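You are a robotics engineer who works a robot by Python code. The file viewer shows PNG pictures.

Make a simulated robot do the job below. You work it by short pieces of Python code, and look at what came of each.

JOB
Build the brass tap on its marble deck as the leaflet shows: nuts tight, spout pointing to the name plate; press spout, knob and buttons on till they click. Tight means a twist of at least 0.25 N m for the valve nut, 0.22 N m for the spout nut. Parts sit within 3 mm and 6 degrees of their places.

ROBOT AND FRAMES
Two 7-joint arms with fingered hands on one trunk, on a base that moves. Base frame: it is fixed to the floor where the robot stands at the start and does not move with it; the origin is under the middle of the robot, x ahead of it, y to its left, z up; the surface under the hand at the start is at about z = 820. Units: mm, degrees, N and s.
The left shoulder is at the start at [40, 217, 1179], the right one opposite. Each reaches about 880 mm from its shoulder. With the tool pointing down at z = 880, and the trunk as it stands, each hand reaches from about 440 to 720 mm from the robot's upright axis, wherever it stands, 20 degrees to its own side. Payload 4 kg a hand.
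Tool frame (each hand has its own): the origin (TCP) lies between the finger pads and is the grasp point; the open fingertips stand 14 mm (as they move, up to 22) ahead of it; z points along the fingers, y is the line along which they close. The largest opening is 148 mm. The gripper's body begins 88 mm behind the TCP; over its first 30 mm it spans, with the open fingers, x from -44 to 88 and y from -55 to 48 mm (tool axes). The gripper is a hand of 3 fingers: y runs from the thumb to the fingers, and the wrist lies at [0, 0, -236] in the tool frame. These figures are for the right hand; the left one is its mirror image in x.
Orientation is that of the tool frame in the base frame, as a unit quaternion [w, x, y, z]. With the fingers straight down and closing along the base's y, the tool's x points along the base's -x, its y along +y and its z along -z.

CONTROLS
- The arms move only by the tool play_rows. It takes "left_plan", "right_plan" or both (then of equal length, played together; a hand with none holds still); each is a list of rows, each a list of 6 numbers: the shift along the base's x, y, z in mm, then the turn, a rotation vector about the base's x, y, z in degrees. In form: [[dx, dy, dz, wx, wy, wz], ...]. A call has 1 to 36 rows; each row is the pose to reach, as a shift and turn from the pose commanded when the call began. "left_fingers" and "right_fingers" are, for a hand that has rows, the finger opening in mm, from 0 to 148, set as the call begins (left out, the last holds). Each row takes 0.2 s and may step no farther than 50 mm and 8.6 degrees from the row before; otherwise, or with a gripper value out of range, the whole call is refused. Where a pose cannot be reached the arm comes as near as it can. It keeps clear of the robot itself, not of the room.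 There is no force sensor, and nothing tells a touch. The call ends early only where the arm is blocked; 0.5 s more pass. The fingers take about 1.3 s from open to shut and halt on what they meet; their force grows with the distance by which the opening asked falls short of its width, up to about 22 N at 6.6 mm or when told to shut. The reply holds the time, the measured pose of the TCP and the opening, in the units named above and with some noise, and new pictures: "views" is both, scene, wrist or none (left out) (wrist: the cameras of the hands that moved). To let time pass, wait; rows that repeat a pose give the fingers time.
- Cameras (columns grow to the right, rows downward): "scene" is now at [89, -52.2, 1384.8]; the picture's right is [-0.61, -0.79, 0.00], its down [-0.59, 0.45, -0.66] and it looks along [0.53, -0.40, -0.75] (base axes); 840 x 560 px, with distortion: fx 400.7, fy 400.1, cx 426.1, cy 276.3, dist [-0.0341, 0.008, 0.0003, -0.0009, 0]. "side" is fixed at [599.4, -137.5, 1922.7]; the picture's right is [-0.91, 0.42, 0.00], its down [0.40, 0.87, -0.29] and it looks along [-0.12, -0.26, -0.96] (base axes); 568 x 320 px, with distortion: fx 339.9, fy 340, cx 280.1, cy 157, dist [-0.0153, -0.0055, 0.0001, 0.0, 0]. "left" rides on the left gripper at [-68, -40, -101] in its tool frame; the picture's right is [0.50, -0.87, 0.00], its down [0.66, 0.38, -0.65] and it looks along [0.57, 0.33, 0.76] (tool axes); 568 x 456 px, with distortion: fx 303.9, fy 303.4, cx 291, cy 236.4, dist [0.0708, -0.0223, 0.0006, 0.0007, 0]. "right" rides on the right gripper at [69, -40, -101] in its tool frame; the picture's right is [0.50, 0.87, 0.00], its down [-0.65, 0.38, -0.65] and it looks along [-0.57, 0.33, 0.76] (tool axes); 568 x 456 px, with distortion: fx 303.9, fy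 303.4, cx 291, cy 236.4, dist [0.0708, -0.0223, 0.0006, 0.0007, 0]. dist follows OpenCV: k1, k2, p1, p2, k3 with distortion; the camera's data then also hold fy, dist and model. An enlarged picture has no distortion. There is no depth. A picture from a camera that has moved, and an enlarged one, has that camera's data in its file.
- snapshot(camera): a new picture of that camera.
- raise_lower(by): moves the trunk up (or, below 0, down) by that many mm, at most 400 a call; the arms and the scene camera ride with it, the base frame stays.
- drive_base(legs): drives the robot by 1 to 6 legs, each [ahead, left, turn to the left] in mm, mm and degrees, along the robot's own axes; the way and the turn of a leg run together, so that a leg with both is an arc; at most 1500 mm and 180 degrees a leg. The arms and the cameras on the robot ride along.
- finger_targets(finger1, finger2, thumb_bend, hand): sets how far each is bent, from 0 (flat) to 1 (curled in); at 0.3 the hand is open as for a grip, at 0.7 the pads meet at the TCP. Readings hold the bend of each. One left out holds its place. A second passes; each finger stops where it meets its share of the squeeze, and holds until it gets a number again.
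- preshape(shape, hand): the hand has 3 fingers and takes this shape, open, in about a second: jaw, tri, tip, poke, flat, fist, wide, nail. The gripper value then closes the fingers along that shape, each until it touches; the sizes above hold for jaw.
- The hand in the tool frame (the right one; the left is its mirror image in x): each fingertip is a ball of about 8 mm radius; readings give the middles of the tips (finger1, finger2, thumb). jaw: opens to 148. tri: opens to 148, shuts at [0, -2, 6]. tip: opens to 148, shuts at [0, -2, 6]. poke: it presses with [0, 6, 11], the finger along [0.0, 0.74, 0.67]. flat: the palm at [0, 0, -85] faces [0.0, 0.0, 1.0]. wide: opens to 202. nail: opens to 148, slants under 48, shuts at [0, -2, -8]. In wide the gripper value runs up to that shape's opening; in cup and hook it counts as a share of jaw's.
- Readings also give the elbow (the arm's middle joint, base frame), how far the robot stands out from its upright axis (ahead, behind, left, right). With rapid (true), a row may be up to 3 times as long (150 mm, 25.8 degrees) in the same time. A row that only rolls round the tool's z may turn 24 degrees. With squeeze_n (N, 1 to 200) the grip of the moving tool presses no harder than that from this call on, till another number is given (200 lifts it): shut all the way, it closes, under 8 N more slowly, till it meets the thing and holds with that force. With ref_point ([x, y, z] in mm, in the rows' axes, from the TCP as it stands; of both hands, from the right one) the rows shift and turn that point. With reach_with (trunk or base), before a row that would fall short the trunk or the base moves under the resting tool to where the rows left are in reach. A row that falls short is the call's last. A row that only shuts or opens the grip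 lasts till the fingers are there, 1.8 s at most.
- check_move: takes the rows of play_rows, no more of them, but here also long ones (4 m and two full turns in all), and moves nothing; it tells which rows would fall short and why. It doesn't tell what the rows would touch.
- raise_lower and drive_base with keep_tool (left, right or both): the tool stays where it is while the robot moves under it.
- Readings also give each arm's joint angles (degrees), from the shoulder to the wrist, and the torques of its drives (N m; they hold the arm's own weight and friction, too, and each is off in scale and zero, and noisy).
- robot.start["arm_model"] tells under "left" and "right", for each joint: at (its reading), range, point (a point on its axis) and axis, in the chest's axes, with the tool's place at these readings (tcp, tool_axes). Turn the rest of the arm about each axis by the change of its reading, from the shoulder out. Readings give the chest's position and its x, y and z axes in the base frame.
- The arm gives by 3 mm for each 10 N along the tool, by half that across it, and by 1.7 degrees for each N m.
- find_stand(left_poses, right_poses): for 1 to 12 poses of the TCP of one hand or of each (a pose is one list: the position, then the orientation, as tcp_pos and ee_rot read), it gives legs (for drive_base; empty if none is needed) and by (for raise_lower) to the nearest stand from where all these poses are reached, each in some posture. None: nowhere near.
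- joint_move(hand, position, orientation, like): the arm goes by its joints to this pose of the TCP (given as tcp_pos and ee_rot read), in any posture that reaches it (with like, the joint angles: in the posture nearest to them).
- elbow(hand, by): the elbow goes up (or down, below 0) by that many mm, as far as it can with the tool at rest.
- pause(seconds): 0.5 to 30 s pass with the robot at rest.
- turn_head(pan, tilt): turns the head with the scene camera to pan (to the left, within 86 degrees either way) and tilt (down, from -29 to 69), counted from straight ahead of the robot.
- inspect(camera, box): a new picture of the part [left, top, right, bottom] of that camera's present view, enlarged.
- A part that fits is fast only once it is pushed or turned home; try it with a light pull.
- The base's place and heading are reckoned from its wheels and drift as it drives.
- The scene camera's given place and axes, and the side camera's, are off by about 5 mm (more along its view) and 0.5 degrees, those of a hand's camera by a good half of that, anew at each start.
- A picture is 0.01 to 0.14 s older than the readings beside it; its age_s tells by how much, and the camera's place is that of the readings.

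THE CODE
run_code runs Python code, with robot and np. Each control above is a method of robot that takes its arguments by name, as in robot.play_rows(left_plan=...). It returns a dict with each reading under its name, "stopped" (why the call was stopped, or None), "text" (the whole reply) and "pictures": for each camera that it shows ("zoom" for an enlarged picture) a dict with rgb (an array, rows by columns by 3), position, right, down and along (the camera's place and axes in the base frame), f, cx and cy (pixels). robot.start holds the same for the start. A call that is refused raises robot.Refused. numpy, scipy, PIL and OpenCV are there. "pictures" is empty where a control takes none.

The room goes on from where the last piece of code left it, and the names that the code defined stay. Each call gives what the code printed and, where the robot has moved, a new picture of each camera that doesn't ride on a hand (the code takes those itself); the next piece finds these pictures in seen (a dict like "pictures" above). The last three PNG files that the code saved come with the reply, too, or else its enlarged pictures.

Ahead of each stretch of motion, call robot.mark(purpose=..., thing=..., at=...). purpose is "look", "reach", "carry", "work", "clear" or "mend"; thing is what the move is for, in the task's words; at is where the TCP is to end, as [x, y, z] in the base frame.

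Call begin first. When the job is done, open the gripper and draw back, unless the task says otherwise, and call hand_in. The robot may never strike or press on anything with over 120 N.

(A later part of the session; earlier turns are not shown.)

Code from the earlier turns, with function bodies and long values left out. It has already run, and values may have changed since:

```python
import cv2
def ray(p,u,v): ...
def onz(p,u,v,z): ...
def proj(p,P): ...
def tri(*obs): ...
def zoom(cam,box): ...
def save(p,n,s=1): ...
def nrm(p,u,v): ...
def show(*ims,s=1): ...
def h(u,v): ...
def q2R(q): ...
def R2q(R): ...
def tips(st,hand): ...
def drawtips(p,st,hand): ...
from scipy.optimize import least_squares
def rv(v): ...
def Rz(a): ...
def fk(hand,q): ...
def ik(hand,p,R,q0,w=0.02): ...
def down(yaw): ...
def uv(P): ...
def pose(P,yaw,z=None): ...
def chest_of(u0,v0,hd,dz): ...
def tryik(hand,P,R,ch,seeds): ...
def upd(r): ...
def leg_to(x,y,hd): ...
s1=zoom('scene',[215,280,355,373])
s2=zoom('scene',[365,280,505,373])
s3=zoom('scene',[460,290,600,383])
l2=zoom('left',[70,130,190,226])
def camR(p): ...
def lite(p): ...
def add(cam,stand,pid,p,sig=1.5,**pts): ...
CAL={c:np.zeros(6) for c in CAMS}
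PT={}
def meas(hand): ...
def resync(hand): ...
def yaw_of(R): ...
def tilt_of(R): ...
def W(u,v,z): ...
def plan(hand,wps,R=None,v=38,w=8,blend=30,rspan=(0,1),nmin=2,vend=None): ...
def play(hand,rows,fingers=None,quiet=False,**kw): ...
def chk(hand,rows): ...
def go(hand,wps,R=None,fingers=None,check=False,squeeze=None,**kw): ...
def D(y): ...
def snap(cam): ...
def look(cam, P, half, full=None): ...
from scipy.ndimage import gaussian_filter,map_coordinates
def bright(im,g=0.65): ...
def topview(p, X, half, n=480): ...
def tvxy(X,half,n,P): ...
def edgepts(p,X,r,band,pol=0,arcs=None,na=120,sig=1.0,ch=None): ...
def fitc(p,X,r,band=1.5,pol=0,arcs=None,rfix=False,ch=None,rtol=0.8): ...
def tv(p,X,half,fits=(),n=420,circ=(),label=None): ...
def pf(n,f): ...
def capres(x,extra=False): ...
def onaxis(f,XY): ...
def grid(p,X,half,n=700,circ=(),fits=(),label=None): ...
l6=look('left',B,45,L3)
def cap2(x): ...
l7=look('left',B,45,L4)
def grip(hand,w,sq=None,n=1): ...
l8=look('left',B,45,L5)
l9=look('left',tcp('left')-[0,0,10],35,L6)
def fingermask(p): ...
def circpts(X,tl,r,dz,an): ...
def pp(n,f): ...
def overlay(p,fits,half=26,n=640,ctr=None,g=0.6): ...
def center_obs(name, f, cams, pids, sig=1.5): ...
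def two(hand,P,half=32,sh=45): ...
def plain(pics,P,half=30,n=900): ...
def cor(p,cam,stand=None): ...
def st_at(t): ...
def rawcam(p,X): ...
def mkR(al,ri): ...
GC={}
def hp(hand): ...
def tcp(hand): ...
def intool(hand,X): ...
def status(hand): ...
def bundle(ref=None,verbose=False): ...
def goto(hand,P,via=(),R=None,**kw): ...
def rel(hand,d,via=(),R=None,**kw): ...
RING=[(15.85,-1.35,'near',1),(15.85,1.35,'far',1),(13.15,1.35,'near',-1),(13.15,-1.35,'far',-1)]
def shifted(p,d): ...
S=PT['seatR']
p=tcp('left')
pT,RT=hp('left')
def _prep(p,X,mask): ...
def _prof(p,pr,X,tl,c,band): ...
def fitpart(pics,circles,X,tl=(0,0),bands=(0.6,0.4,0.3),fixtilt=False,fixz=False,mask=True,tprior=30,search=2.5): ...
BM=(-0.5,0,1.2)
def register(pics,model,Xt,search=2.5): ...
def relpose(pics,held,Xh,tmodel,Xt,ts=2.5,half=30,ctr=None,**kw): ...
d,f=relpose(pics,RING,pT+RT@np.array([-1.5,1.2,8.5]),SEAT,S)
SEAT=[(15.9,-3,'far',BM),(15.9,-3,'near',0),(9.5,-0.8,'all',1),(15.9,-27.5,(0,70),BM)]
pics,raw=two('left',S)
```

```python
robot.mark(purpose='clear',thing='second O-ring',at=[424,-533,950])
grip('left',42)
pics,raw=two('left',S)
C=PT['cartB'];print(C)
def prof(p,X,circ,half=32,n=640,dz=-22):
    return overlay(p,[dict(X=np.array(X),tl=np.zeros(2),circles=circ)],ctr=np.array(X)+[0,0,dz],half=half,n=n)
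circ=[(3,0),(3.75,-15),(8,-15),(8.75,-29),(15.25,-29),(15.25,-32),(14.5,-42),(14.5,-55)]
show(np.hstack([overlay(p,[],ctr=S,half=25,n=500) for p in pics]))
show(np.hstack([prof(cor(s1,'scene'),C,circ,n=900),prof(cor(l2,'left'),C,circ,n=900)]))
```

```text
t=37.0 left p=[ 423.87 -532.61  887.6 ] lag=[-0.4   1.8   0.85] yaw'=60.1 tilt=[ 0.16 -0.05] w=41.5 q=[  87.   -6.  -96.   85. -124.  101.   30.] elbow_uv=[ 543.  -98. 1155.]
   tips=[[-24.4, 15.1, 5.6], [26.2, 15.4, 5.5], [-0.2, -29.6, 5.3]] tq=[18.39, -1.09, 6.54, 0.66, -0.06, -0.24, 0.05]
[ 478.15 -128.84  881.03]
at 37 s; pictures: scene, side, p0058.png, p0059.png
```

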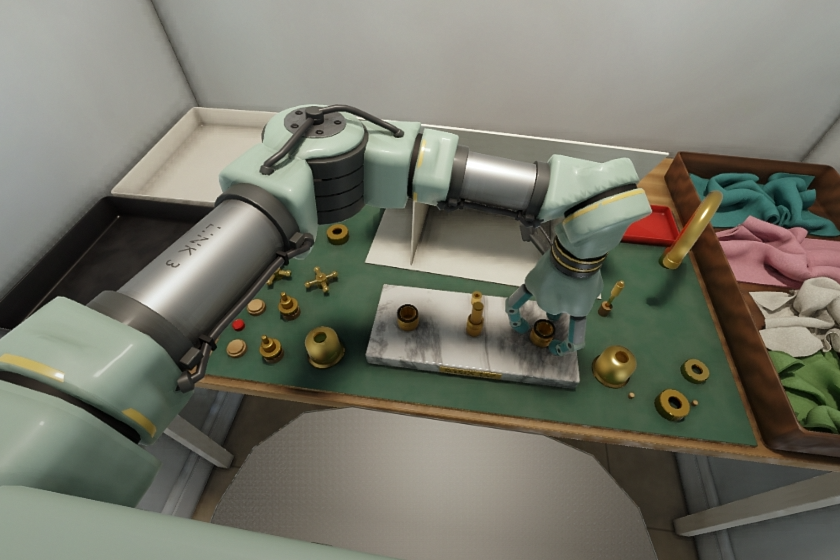

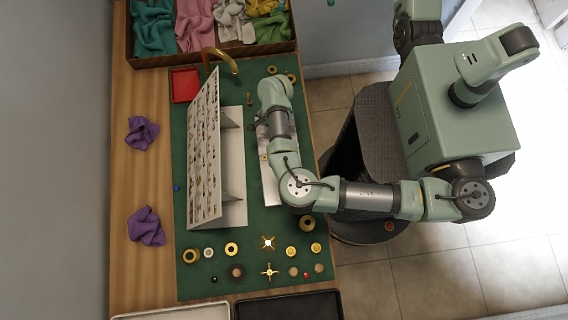

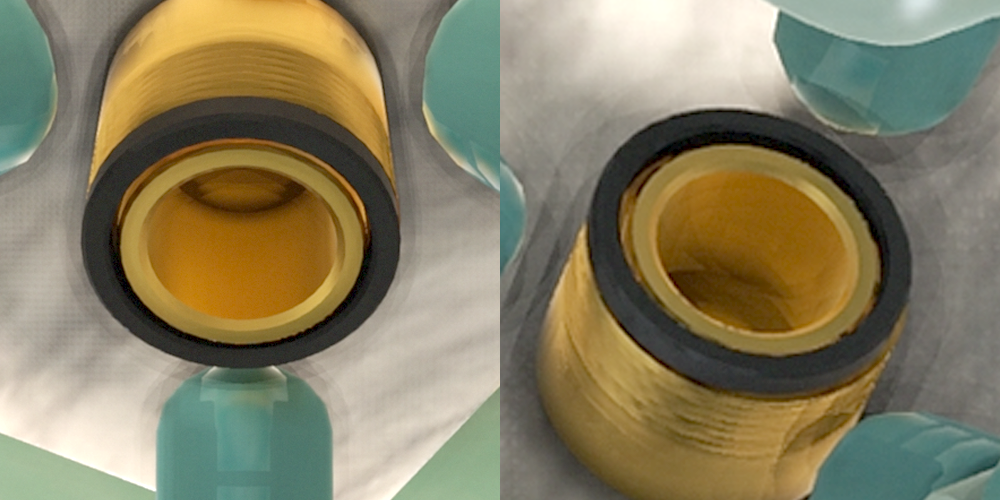

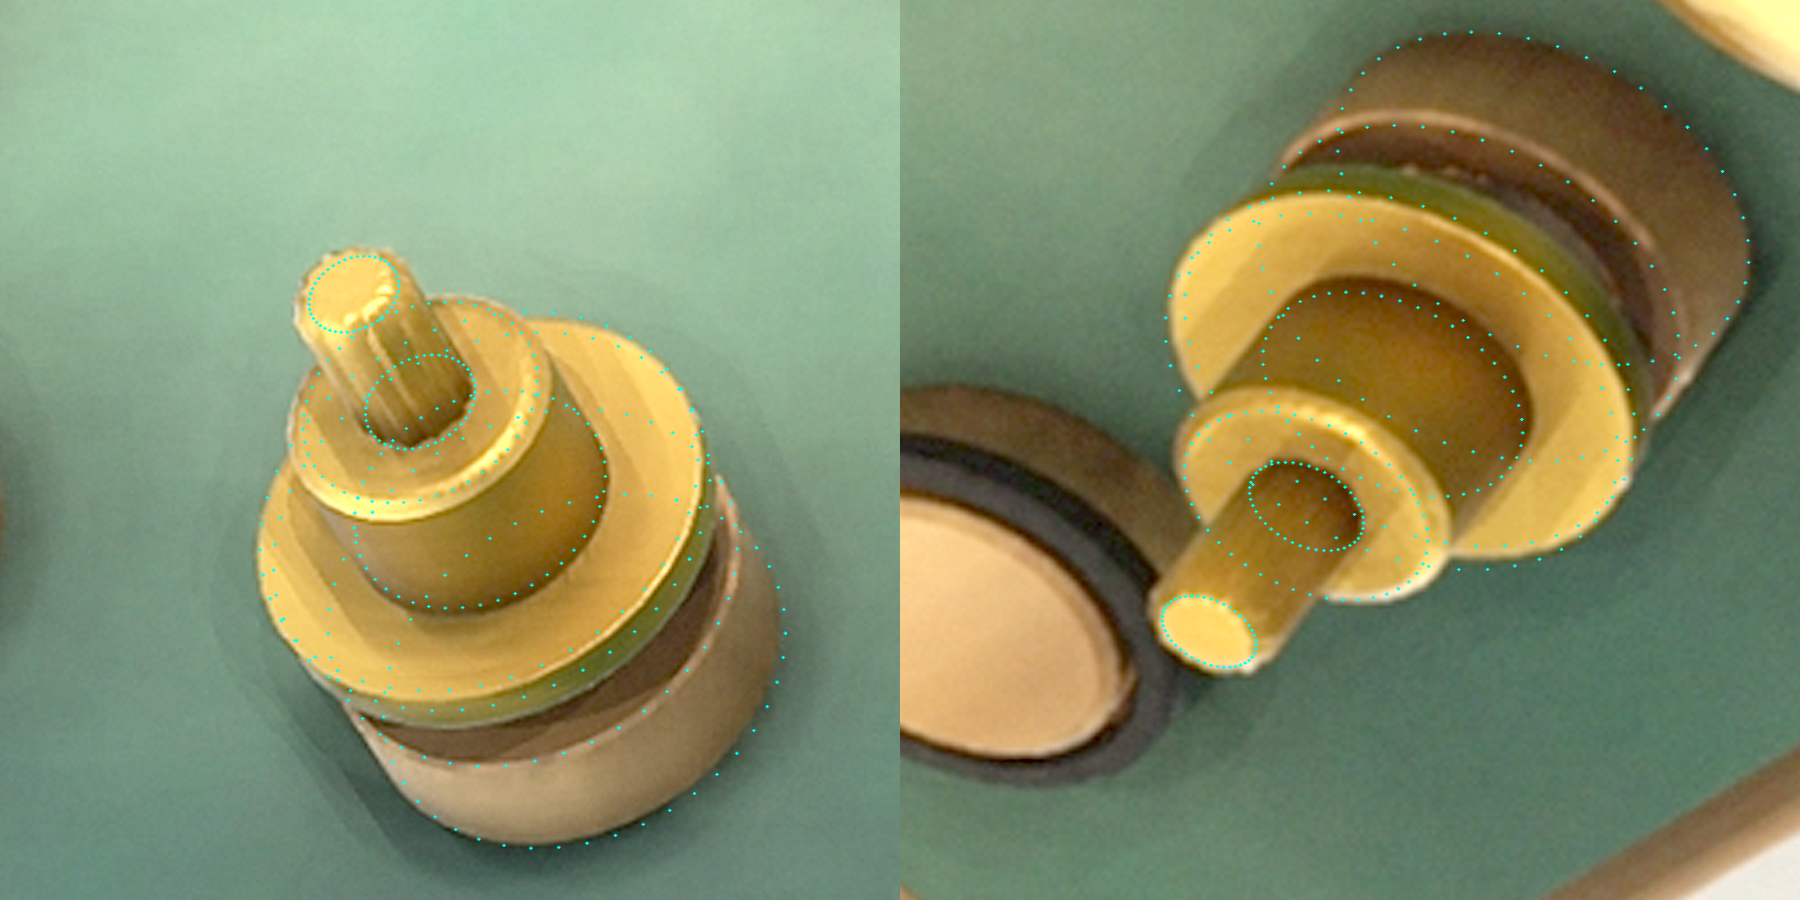

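```python
robot.mark(purpose='reach',thing='first valve cartridge',at=[float(C[0]),float(C[1]),872])
p=tcp('left')
r=goto('left',[C[0],C[1],903],via=[[p[0],p[1],955],W(555,-230,957),[C[0],C[1],930]],blend=35,fingers=36)
pics,raw=two('left',C+[0,0,-20],32)
BG=(1.2,-0.7,0)   # mat inside -> brass outside has the opposite sign
MG=(-1.3,0.7,0.3) # brass inside, green mat outside
CART=[(15.25,-29.5,'all',-1),(8.75,-29.5,(0,70),1),(8.6,-15.9,(0,70),-1)]
g=fitpart(pics[:1],CART,C,fixz=True,fixtilt=True,search=3);pp('cart',g);print(intool('left',g['X']))
zz=look('left',g['X'],9);czz=cor(zz,'left')
show(np.hstack([overlay(pics[0],[g],ctr=C+[0,0,-20],half=30,n=800),tv(czz,g['X'],8,n=800)]))
```

```text
t=41.2 left p=[ 478.07 -130.2   904.35] lag=[1.54 1.34 1.25] yaw'=60.0 tilt=[ 0.04 -0.05] w=36.1 q=[  92.   62. -100.  134. -126.  100.   12.] elbow_uv=[ 384.  277. 1178.]
   tips=[[-22.2, 13.9, 6.2], [22.5, 12.7, 6.1], [-0.2, -26.8, 5.5]] tq=[11.45, -0.91, 5.96, 0.38, -0.1, -0.23, 0.11]
cart X [ 478.76 -128.33  881.03] uv [495.08  24.17] tilt [0. 0.] mad 0.133 [(0, 0, 71, 0.08), (0, 1, 25, 0.21), (0, 2, 35, -0.2)]
[-1.77  0.94 23.32]
at 41 s; pictures: scene, side, p0060.png
```

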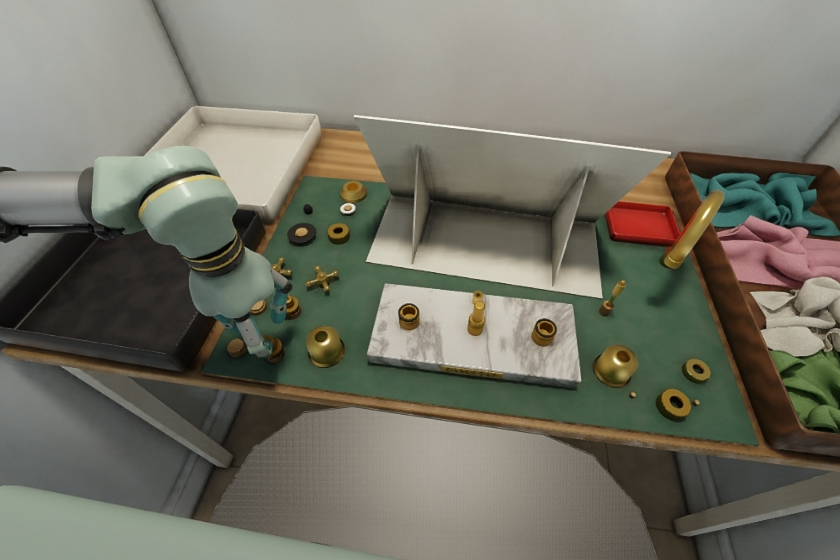

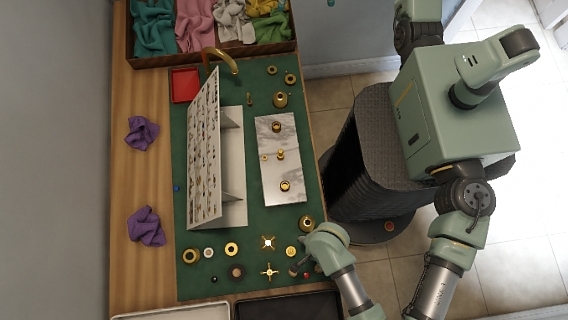

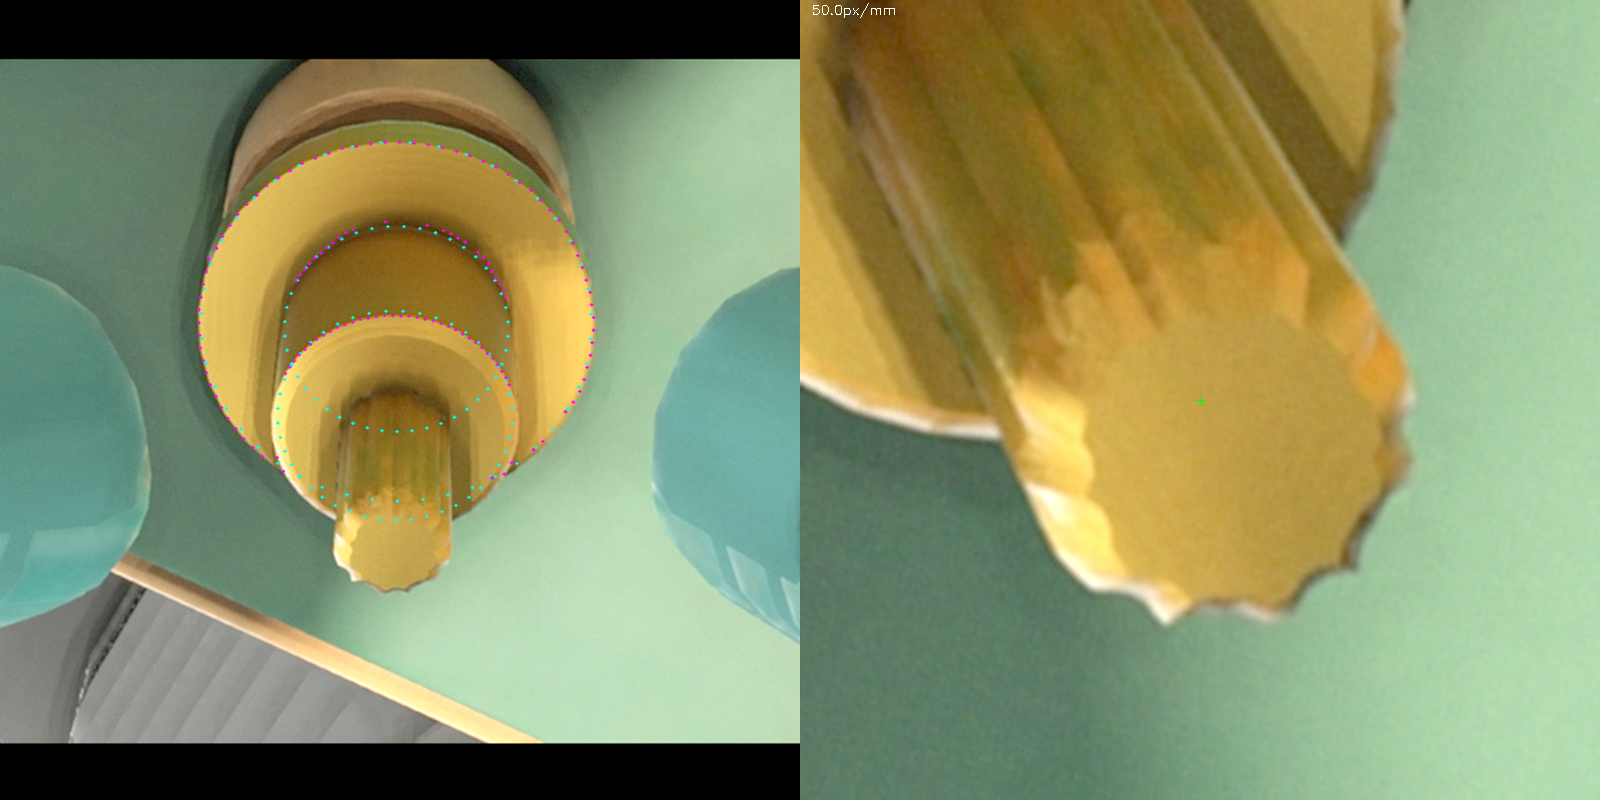

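```python
CART=[(15.3,-29.5,'all',-1),(8.9,-29.6,(0,70),1),(8.75,-15.5,(0,70),-1)]
def down_to(hand,X,z,mid=0.4,**kw):
    p=tcp(hand);d=np.array([X[0]-p[0],X[1]-p[1],z-p[2]]);print('shift',d)
    return rel(hand,d,via=[[d[0],d[1],d[2]*mid]],blend=8,**kw)
r=down_to('left',g['X'],872.5,v=9)
r=grip('left',0,10)
pics,raw=two('left',C+[0,0,-20],32)
g=fitpart(pics[:1],CART,g['X'],fixz=True);pp('cart',g);print(intool('left',g['X']))
show(np.hstack([overlay(pics[0],[g],ctr=C+[0,0,-20],half=30,n=800),overlay(pics[1],[],ctr=C+[0,0,-20],half=40,n=800)]))
```

```text
shift [  0.7    1.86 -31.85]
t=42.7 left p=[ 477.62 -126.5   870.89] lag=[0.05 1.88 1.6 ] yaw'=60.0 tilt=[ 0.08 -0.01] w=36.1 q=[  87.   62. -102.  133. -130.   96.   14.] elbow_uv=[ 379.  278. 1160.]
   tips=[[-22.2, 13.9, 6.2], [22.5, 12.7, 6.1], [-0.2, -26.8, 5.5]] tq=[11.6, 0.6, 5.6, 1.32, -0.16, -0.35, 0.14]
t=44.1 left p=[ 477.68 -126.45  870.96] lag=[0.05 1.98 1.8 ] yaw'=60.0 tilt=[ 0.11 -0.03] w=15.1 q=[  87.   62. -102.  133. -130.   96.   14.] elbow_uv=[ 379.  278. 1160.]
   tips=[[-9.8, 6.2, 5.6], [15.7, 9.3, 7.3], [0.1, -17.3, 5.5]] tq=[11.9, 0.26, 5.66, 1.29, -0.08, -0.27, 0.02]
cart X [ 480.75 -130.15  881.03] uv [497.52  23.05] tilt [ 1.03 -4.84] mad 0.092 [(0, 0, 22, 0.09), (0, 1, 15, -0.09), (0, 2, 10, -0.03)]
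[  0.2   -4.82 -10.06]
at 44 s; pictures: scene, side, p0061.png
```

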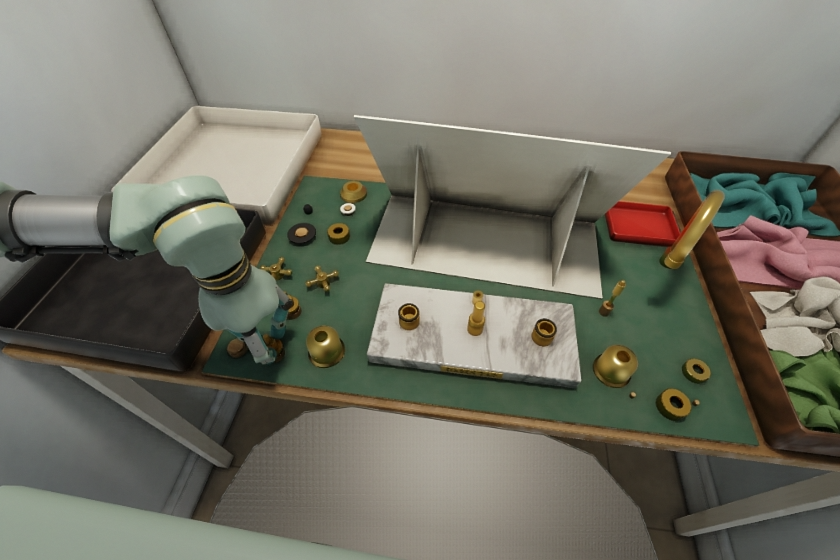

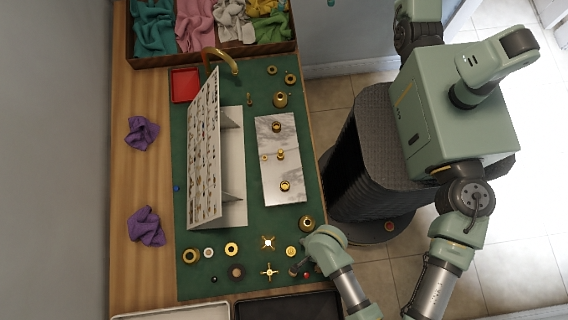

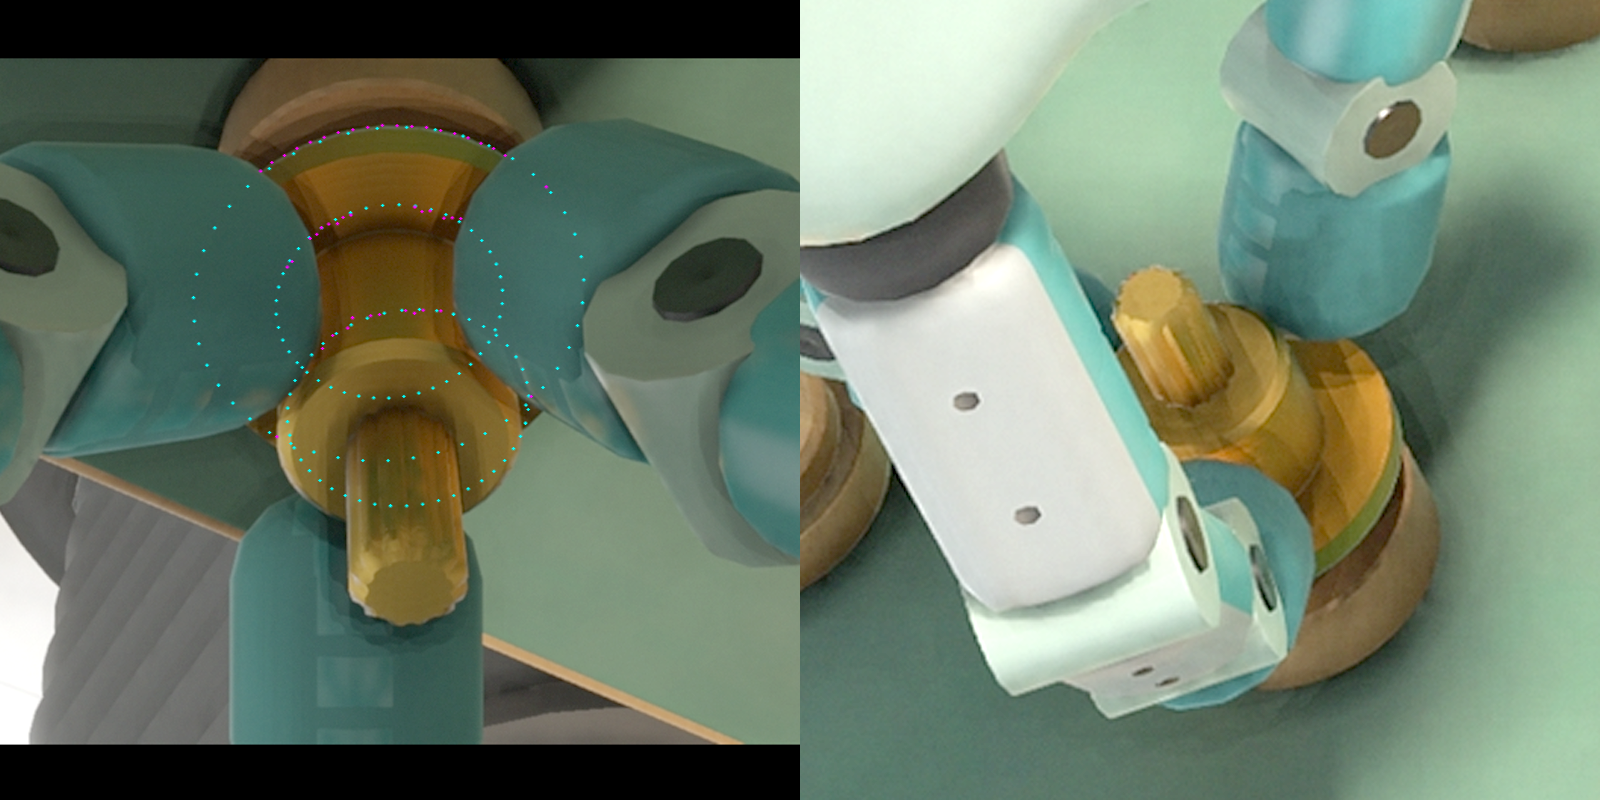

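```python
CART=[(15.3,-29.5,'all',-1),(15.3,-32.4,(0,50),0),(8.9,-29.6,(0,70),0),(8.9,-15.9,(0,70),-1),(8.9,-15.9,(180,80),0),(3.0,0,'all',0),(3.9,-0.9,(180,70),0)]
q=cor(zz,'left');gg=fitpart([q],CART,[478.76,-128.33,881.03],fixz=True,fixtilt=True,search=1);pp('hover',gg)
for i in (0,1):
    f=fitpart([pics[i]],CART,C+[0.5,-1,0],fixz=True,search=2.5,bands=(0.8,0.6,0.4));pp('cam%d'%i,f)
    if i==0: f0=f
show(np.hstack([overlay(pics[0],[f0],ctr=C+[0,0,-20],half=26,n=800),overlay(pics[1],[f],ctr=C+[0,0,-20],half=26,n=800)]))
print(intool('left',f0['X']),intool('left',circpts(f0['X'],f0['tl'],0,-19,np.zeros(1))[0]))
# fingers' axis in the raw hand picture: the far finger's two sides
for nm,pic,ul,ur,v in(('l6',l6,453,682,800),('l7',l7,454,682,760),('l8',l8,449,682,720),('l9',l9,406,708,800)):
    print(nm,(h((ul+ur)/2,v)[0]-pic['cx'])/pic['f'],(h(0,v)[1]-pic['cy'])/pic['f'],(ur-ul)/2/pic['f'])
print('GC raw',rv(np.radians(CAL['left'][3:]))@GC['left'])
```

```text
hover X [ 478.11 -128.46  881.03] uv [494.49  23.84] tilt [0. 0.] mad 0.118 [(0, 0, 37, -0.02), (0, 2, 5, 0.02), (0, 3, 35, 0.03), (0, 4, 28, 0.19), (0, 5, 24, 0.17), (0, 6, 13, 0.24)]
cam0 X [ 477.03 -129.56  881.03] uv [493.8   22.47] tilt [-3.22 -3.1 ] mad 0.120 [(0, 0, 25, 0.07), (0, 1, 7, 0.18), (0, 2, 13, -0.12), (0, 3, 26, 0.05), (0, 4, 23, 0.24), (0, 5, 28, 0.04), (0, 6, 11, 0.03)]
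cam1 X [ 478.36 -129.87  881.03] uv [495.17  22.58] tilt [ 1.97 -0.06] mad 0.126 [(0, 0, 31, -0.01), (0, 1, 8, 0.42), (0, 2, 14, -0.27), (0, 3, 21, -0.02), (0, 4, 20, 0.12), (0, 5, 42, 0.0), (0, 6, 16, -0.17)]
[  2.56  -1.88 -10.07] [ 1.1  -1.81  8.88]
l6 -0.005514926267833621 0.09920872797026735 0.1372737081884666
l7 -0.0036245238972846647 0.10904287996068314 0.14006634721710284
l8 -0.006880452143998062 0.08446983658926158 0.14313797763853053
l9 -0.00221280602636537 0.08017890772128058 0.14218455743879474
GC raw [ -0.24  -4.54 123.06]
at 44 s; pictures: p0062.png
```

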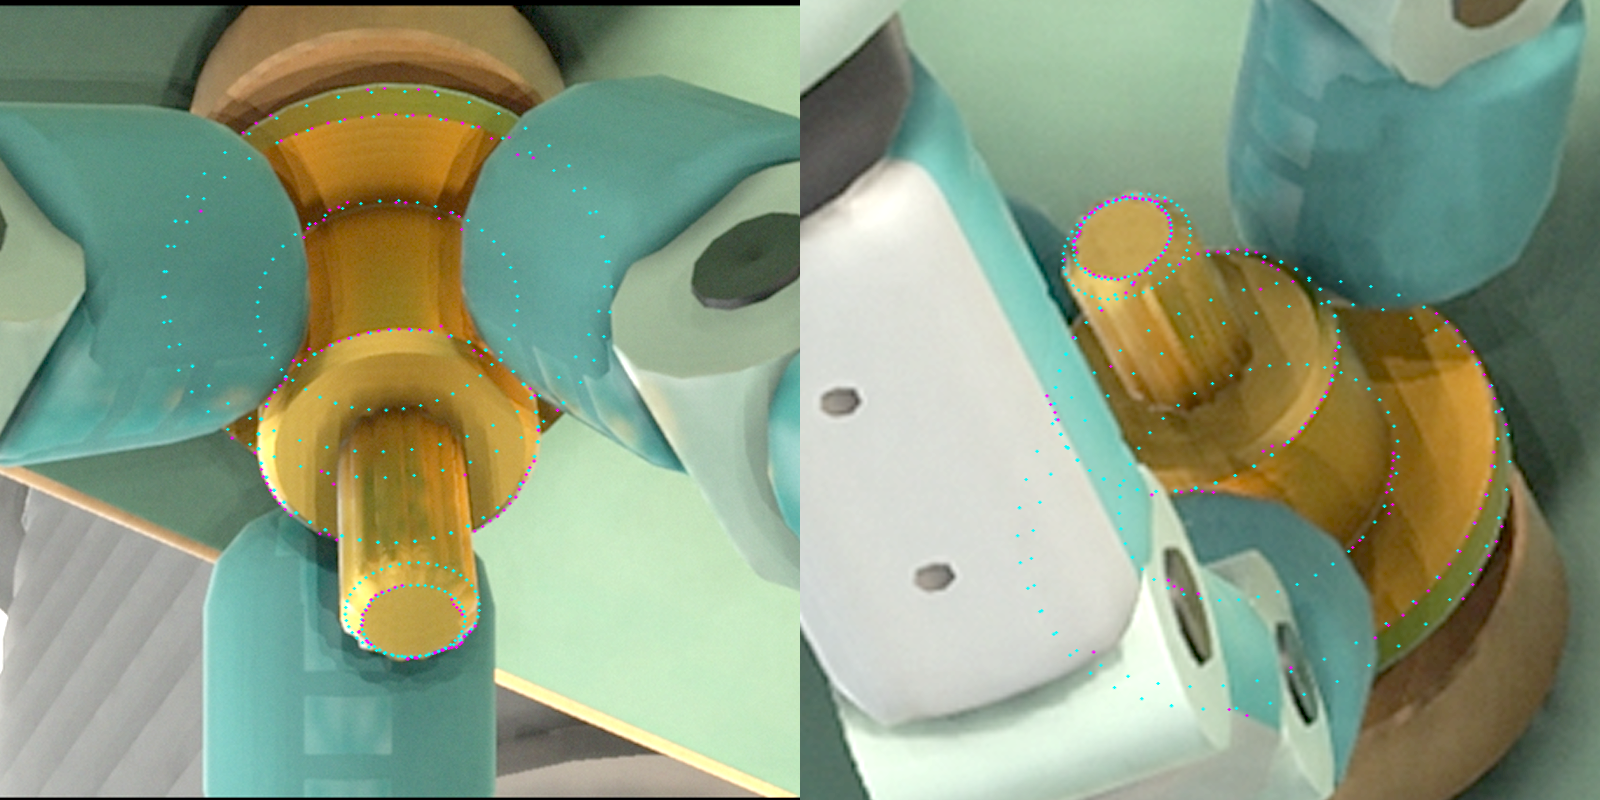

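```python
GC['left']=GC['left']+[-0.35,0,0]
robot.mark(purpose='carry',thing='first valve cartridge to the right seat',at=[424,-533,905])
r=rel('left',[0,0,45],v=10)
Xc=tcp('left')+[0,-1,10]
pics,raw=two('left',Xc+[0,0,-28],36)
CART=[(15.3,-29.5,'all',-1),(15.5,-32.4,(0,50),0),(8.75,-29.6,(0,70),0),(8.95,-15.9,(0,70),-1),(9.05,-15.9,(180,80),0),(3.05,0,'all',0),(4.0,-0.9,(180,70),0)]
f0=fitpart([pics[0]],CART,Xc,fixz=True,search=3,bands=(0.8,0.6,0.4));pp('cam0',f0)
f1=fitpart([pics[1]],CART,Xc,fixz=True,search=3,bands=(0.8,0.6,0.4));pp('cam1',f1)
for f in (f0,f1): f['circles']=f['circles']+[(9,-52.5)]
show(np.hstack([overlay(pics[0],[f0],ctr=Xc+[0,0,-28],half=32,n=900),overlay(pics[1],[f1],ctr=Xc+[0,0,-28],half=32,n=900)]))
```

```text
t=45.9 left p=[ 478.79 -126.99  916.75] lag=[0.55 1.38 0.3 ] yaw'=59.9 tilt=[ 0.12 -0.06] w=15.7 q=[  93.   62.  -99.  134. -125.  102.   11.] elbow_uv=[ 380.  279. 1182.]
   tips=[[-9.0, 4.7, 4.4], [13.3, 9.7, 5.4], [-0.2, -15.1, 5.7]] tq=[12.44, -0.97, 5.89, 0.24, 0.02, -0.2, 0.02]
cam0 X [ 478.93 -130.33  926.75] uv [495.84  22.32] tilt [-0.65 -1.14] mad 0.130 [(0, 0, 17, -0.05), (0, 1, 14, 0.19), (0, 2, 16, -0.0), (0, 3, 7, -0.23), (0, 4, 19, 0.05), (0, 5, 24, -0.04), (0, 6, 3, 0.31)]
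cam1 X [ 478.51 -131.19  926.75] uv [495.71  21.37] tilt [ 3.45 -3.04] mad 0.099 [(0, 0, 22, 0.01), (0, 1, 13, 0.01), (0, 2, 10, 0.24), (0, 3, 15, -0.07), (0, 4, 19, 0.03), (0, 5, 35, 0.0), (0, 6, 16, -0.13)]
at 46 s; pictures: scene, side, p0063.png
```

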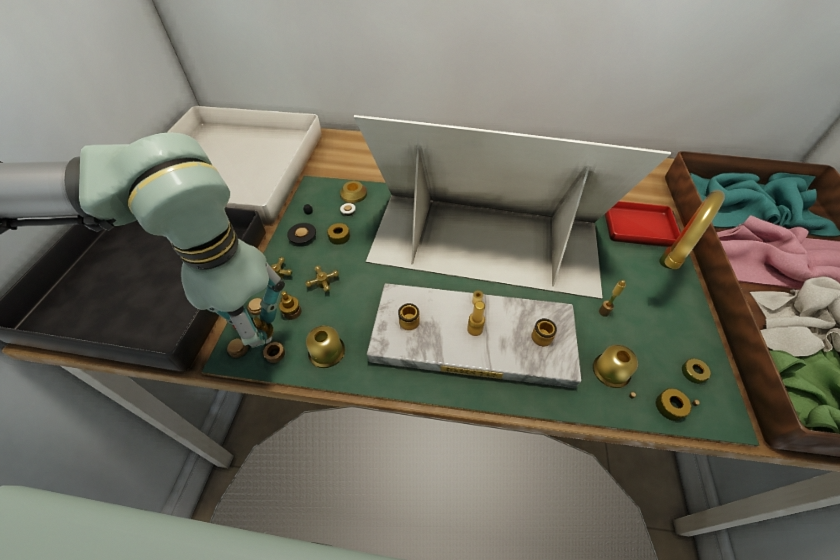

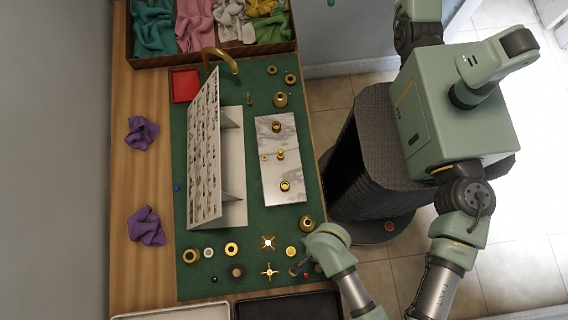

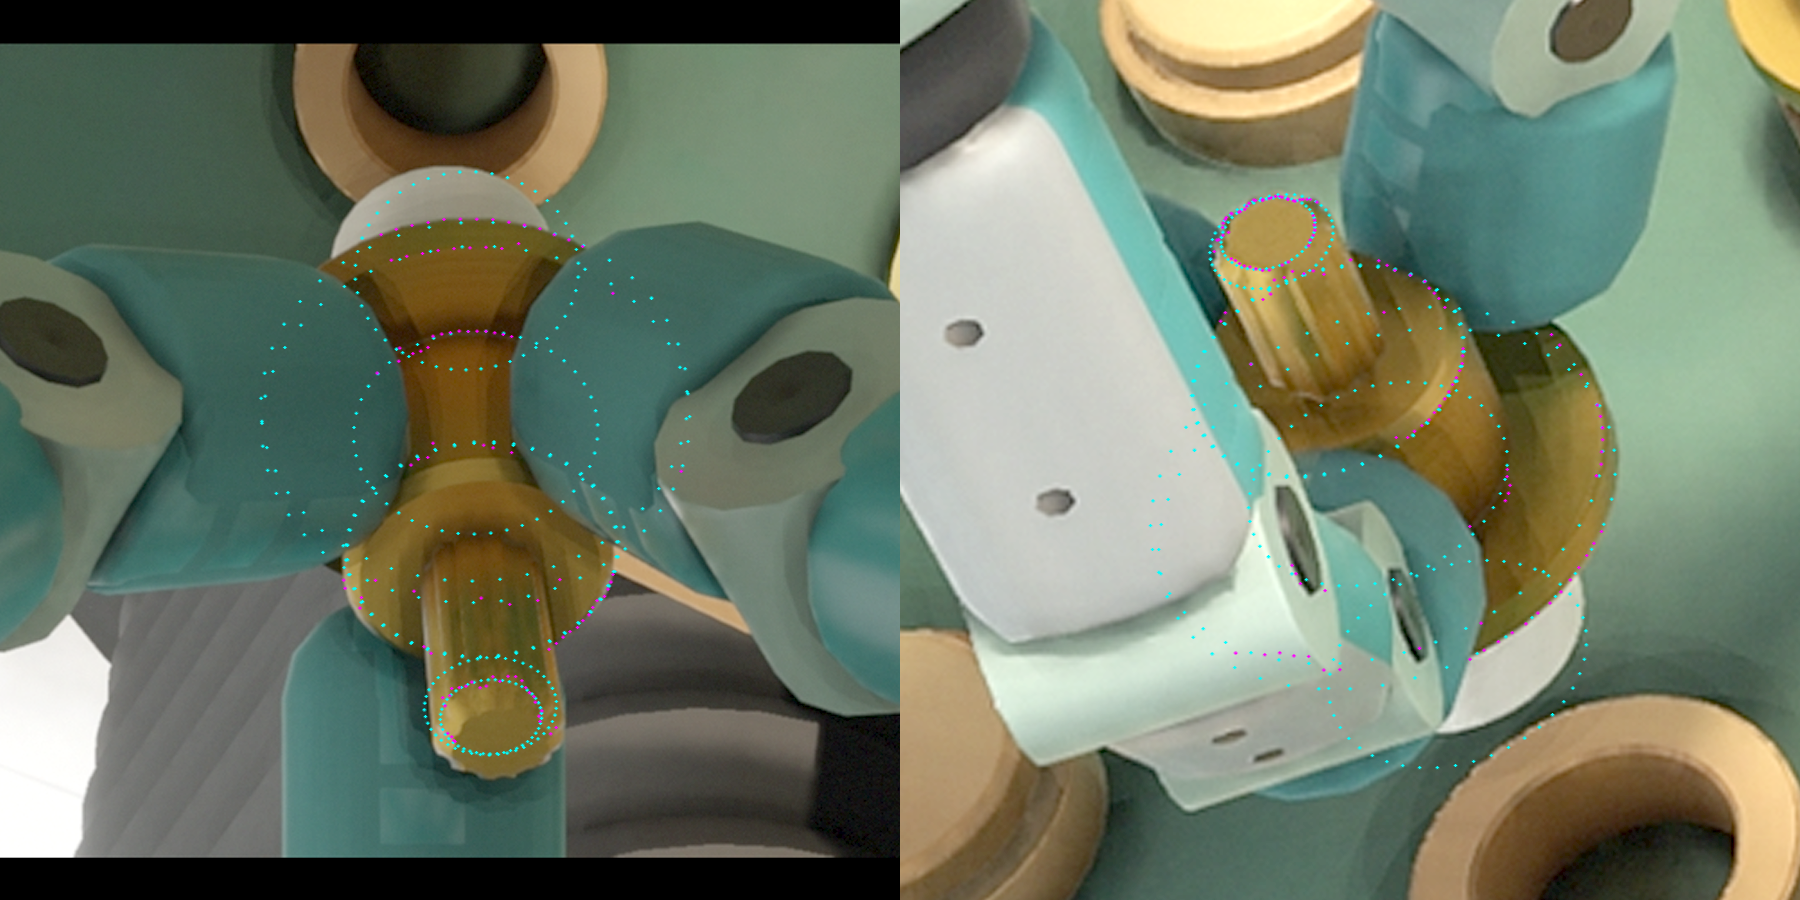

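```python
S=PT['seatR'];p=tcp('left')
r=goto('left',[S[0],S[1],934],via=[[p[0],p[1],945],W(555,-215,978),[S[0],S[1],978]],blend=35,v=34)
pics,raw=two('left',S+[0,0,22],42)
plain(pics,S+[0,0,24],half=40)
```

```text
t=50.3 left p=[ 422.45 -532.48  934.02] lag=[0.77 0.77 0.98] yaw'=60.1 tilt=[ 0.07 -0.03] w=14.0 q=[  92.   -6.  -93.   86. -121.  104.   29.] elbow_uv=[ 541.  -96. 1189.]
   tips=[[-8.6, 5.7, 4.3], [13.3, 9.7, 5.4], [-0.7, -14.6, 6.5]] tq=[18.82, 0.48, 6.72, 0.32, -0.08, -0.28, 0.11]
at 50 s; pictures: scene, side, p0064.png
```

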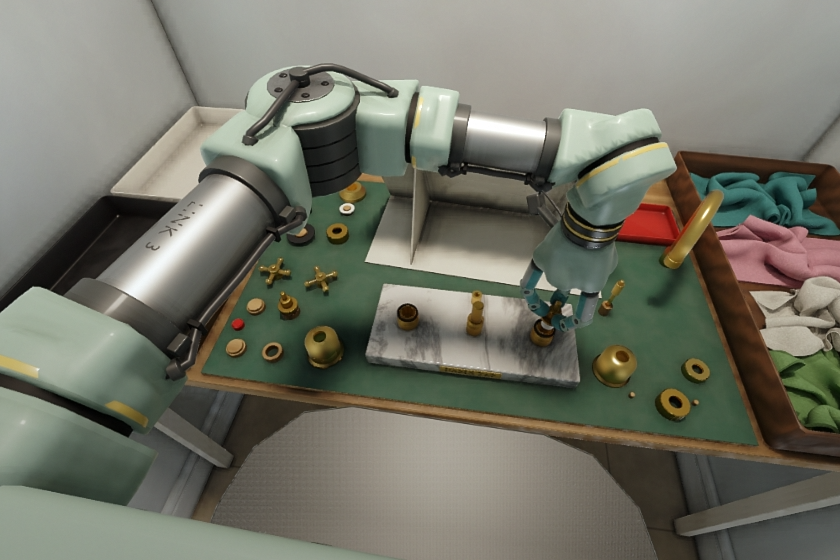

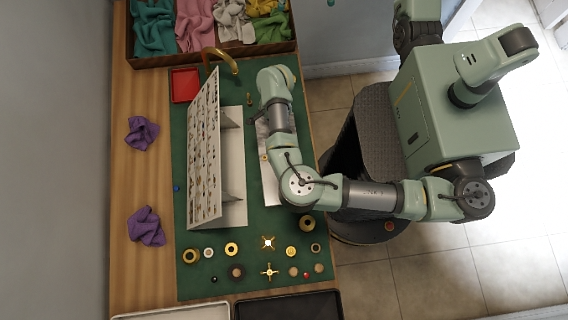

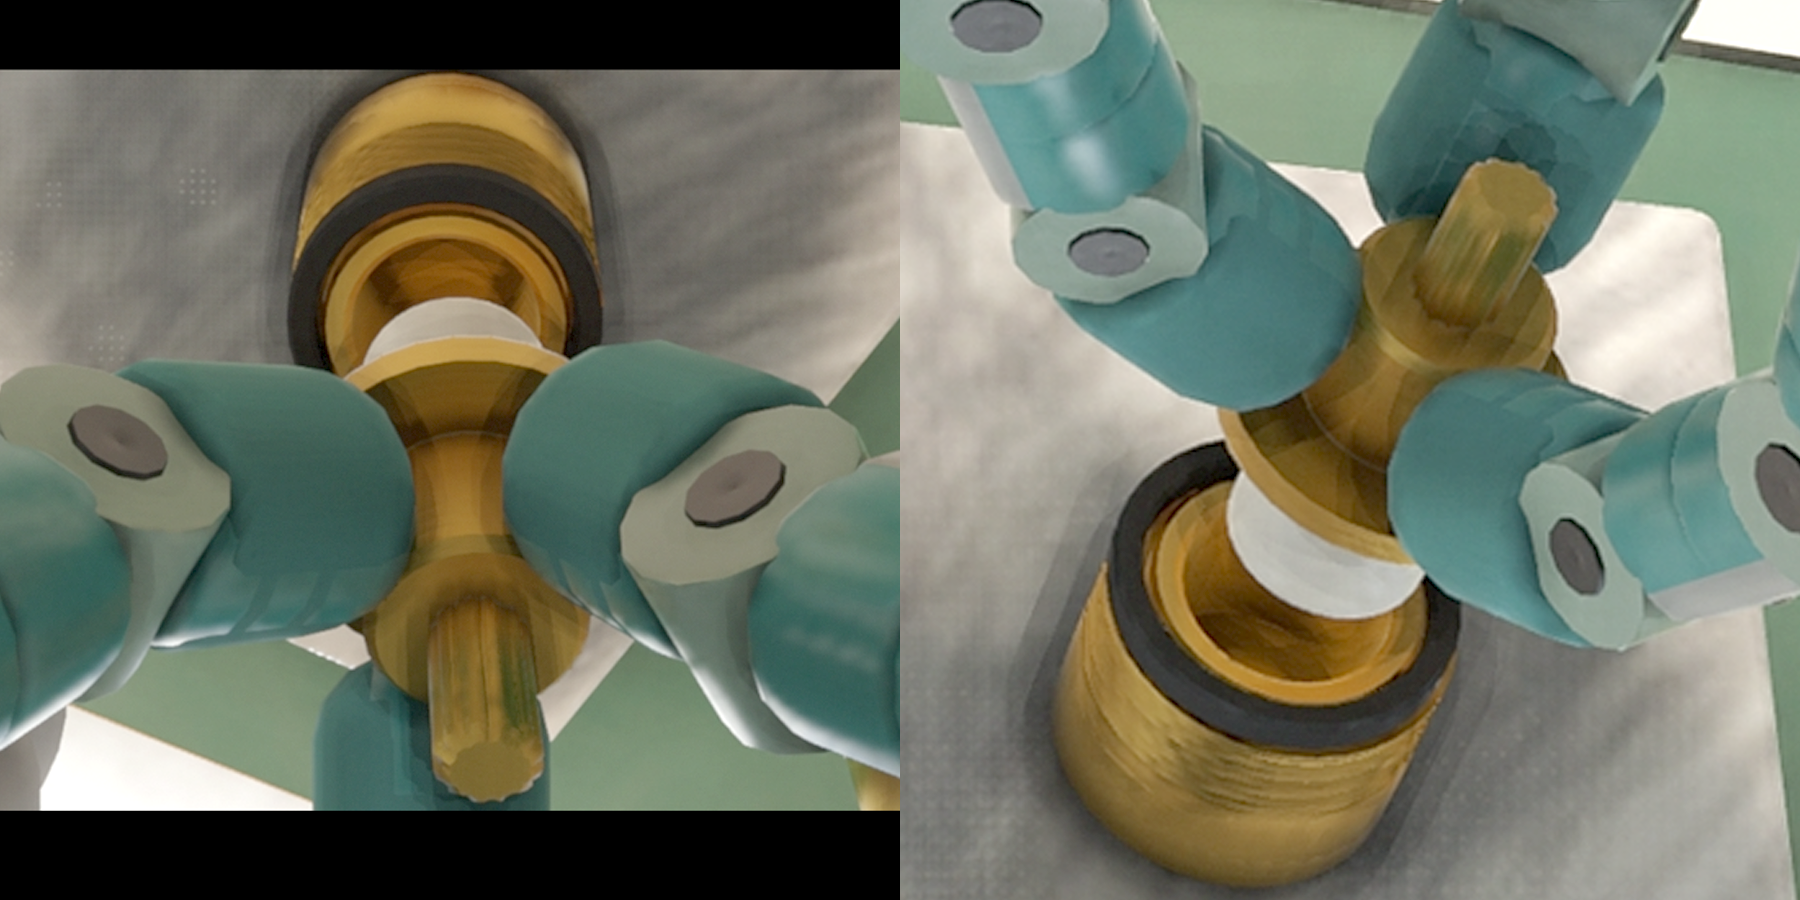

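```python
def unov(p,ctr,half,n,u,v):
    X=np.array(ctr,float);c=proj(p,X);sc=p['f']/((X-p['position'])@p['along']);k=n/2/(half*sc);return c+(np.array([u,v])-n/2)/k
SEAT2=[(9.5,-0.8,(0,100),1),(12.3,-0.5,(0,90),0),(15.9,-27.5,(0,75),BM)]
q,gs=register(pics,SEAT2,S)
ctr=S+[0,0,24]
top,e=tri((q[0],*unov(pics[0],ctr,40,900,488,768)),(q[1],*unov(pics[1],ctr,40,900,607,190)));print(top,e)
WH=(0,0,-1.2)
CART=[(15.3,-29.5,(0,60),0),(15.5,-32.4,(0,60),(0,0,1.2)),(8.9,-29.5,(0,60),0),(9.0,-15.9,(180,90),0),(3.05,0,'all',0),(4.0,-0.9,(180,70),0),(9,-50.5,(0,70),WH)]
best=None
for tx in (-4,-1,2):
    for ty in (-6,-3,0):
        f=fitpart(q,CART,top,tl=(tx,ty),search=0,bands=(1.2,0.8,0.5,0.4));n=sum(b[2] for b in f['bias']);print(tx,ty,f['X'],f['tl'],round(f['mad'],3),n)
        if best is None or n/(f['mad']+0.15)>best[0]: best=(n/(f['mad']+0.15),f)
f=best[1];pp('cart',f)
def axpt(f,dz): return circpts(f['X'],f['tl'],0,dz,np.zeros(1))[0]
print('bottom',axpt(f,-50.5)-S)
show(np.hstack([overlay(p,[f,g],ctr=ctr,half=40,n=950) for p,g in zip(q,gs)]))
```

```text
reg 0 [-0.51 -0.23  0.  ] mad 0.15 [(0, 0, 30, 0.01), (0, 1, 34, 0.09), (0, 2, 21, -0.05)]
 reg 1 [ 0.46 -0.48  0.  ] mad 0.12 [(0, 0, 41, 0.01), (0, 1, 45, -0.3), (0, 2, 36, 0.07)]
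[ 422.93 -535.53  945.13] [0.12116460902481639, 0.12116460902489821]
-4 -6 [ 421.97 -536.19  943.78] [-2.88 -3.97] 0.102 246
-4 -3 [ 421.99 -536.22  943.76] [-2.83 -4.01] 0.104 247
-4 0 [ 423.01 -535.73  945.32] [-2.45 -3.58] 0.086 204
-1 -6 [ 421.97 -536.19  943.77] [-2.87 -3.97] 0.106 244
-1 -3 [ 421.97 -536.19  943.77] [-2.88 -3.98] 0.105 246
-1 0 [ 421.98 -536.19  943.78] [-2.86 -3.98] 0.101 244
2 -6 [ 422.98 -536.3   944.78] [ 2.1  -5.28] 0.132 242
2 -3 [ 423.01 -536.26  944.81] [ 2.16 -5.23] 0.142 248
2 0 [ 423.01 -536.27  944.81] [ 2.16 -5.25] 0.133 241
cart X [ 421.97 -536.19  943.78] uv [ 565.68 -381.53] tilt [-2.88 -3.97] mad 0.102 [(0, 0, 16, 0.11), (0, 1, 18, 0.13), (0, 2, 14, 0.03), (0, 3, 25, 0.04), (0, 4, 25, 0.17), (0, 5, 12, 0.15), (0, 6, 35, -0.01), (1, 0, 17, -0.01), (1, 1, 22, 0.38), (1, 2, 16, 0.05), (1, 3, 29, 0.21), (1, 4, 9, -0.12), (1, 5, 1, -0.12), (1, 6, 7, 0.11)]
bottom [ 0.79 -0.06 12.2 ]
at 50 s; pictures: p0065.png
```

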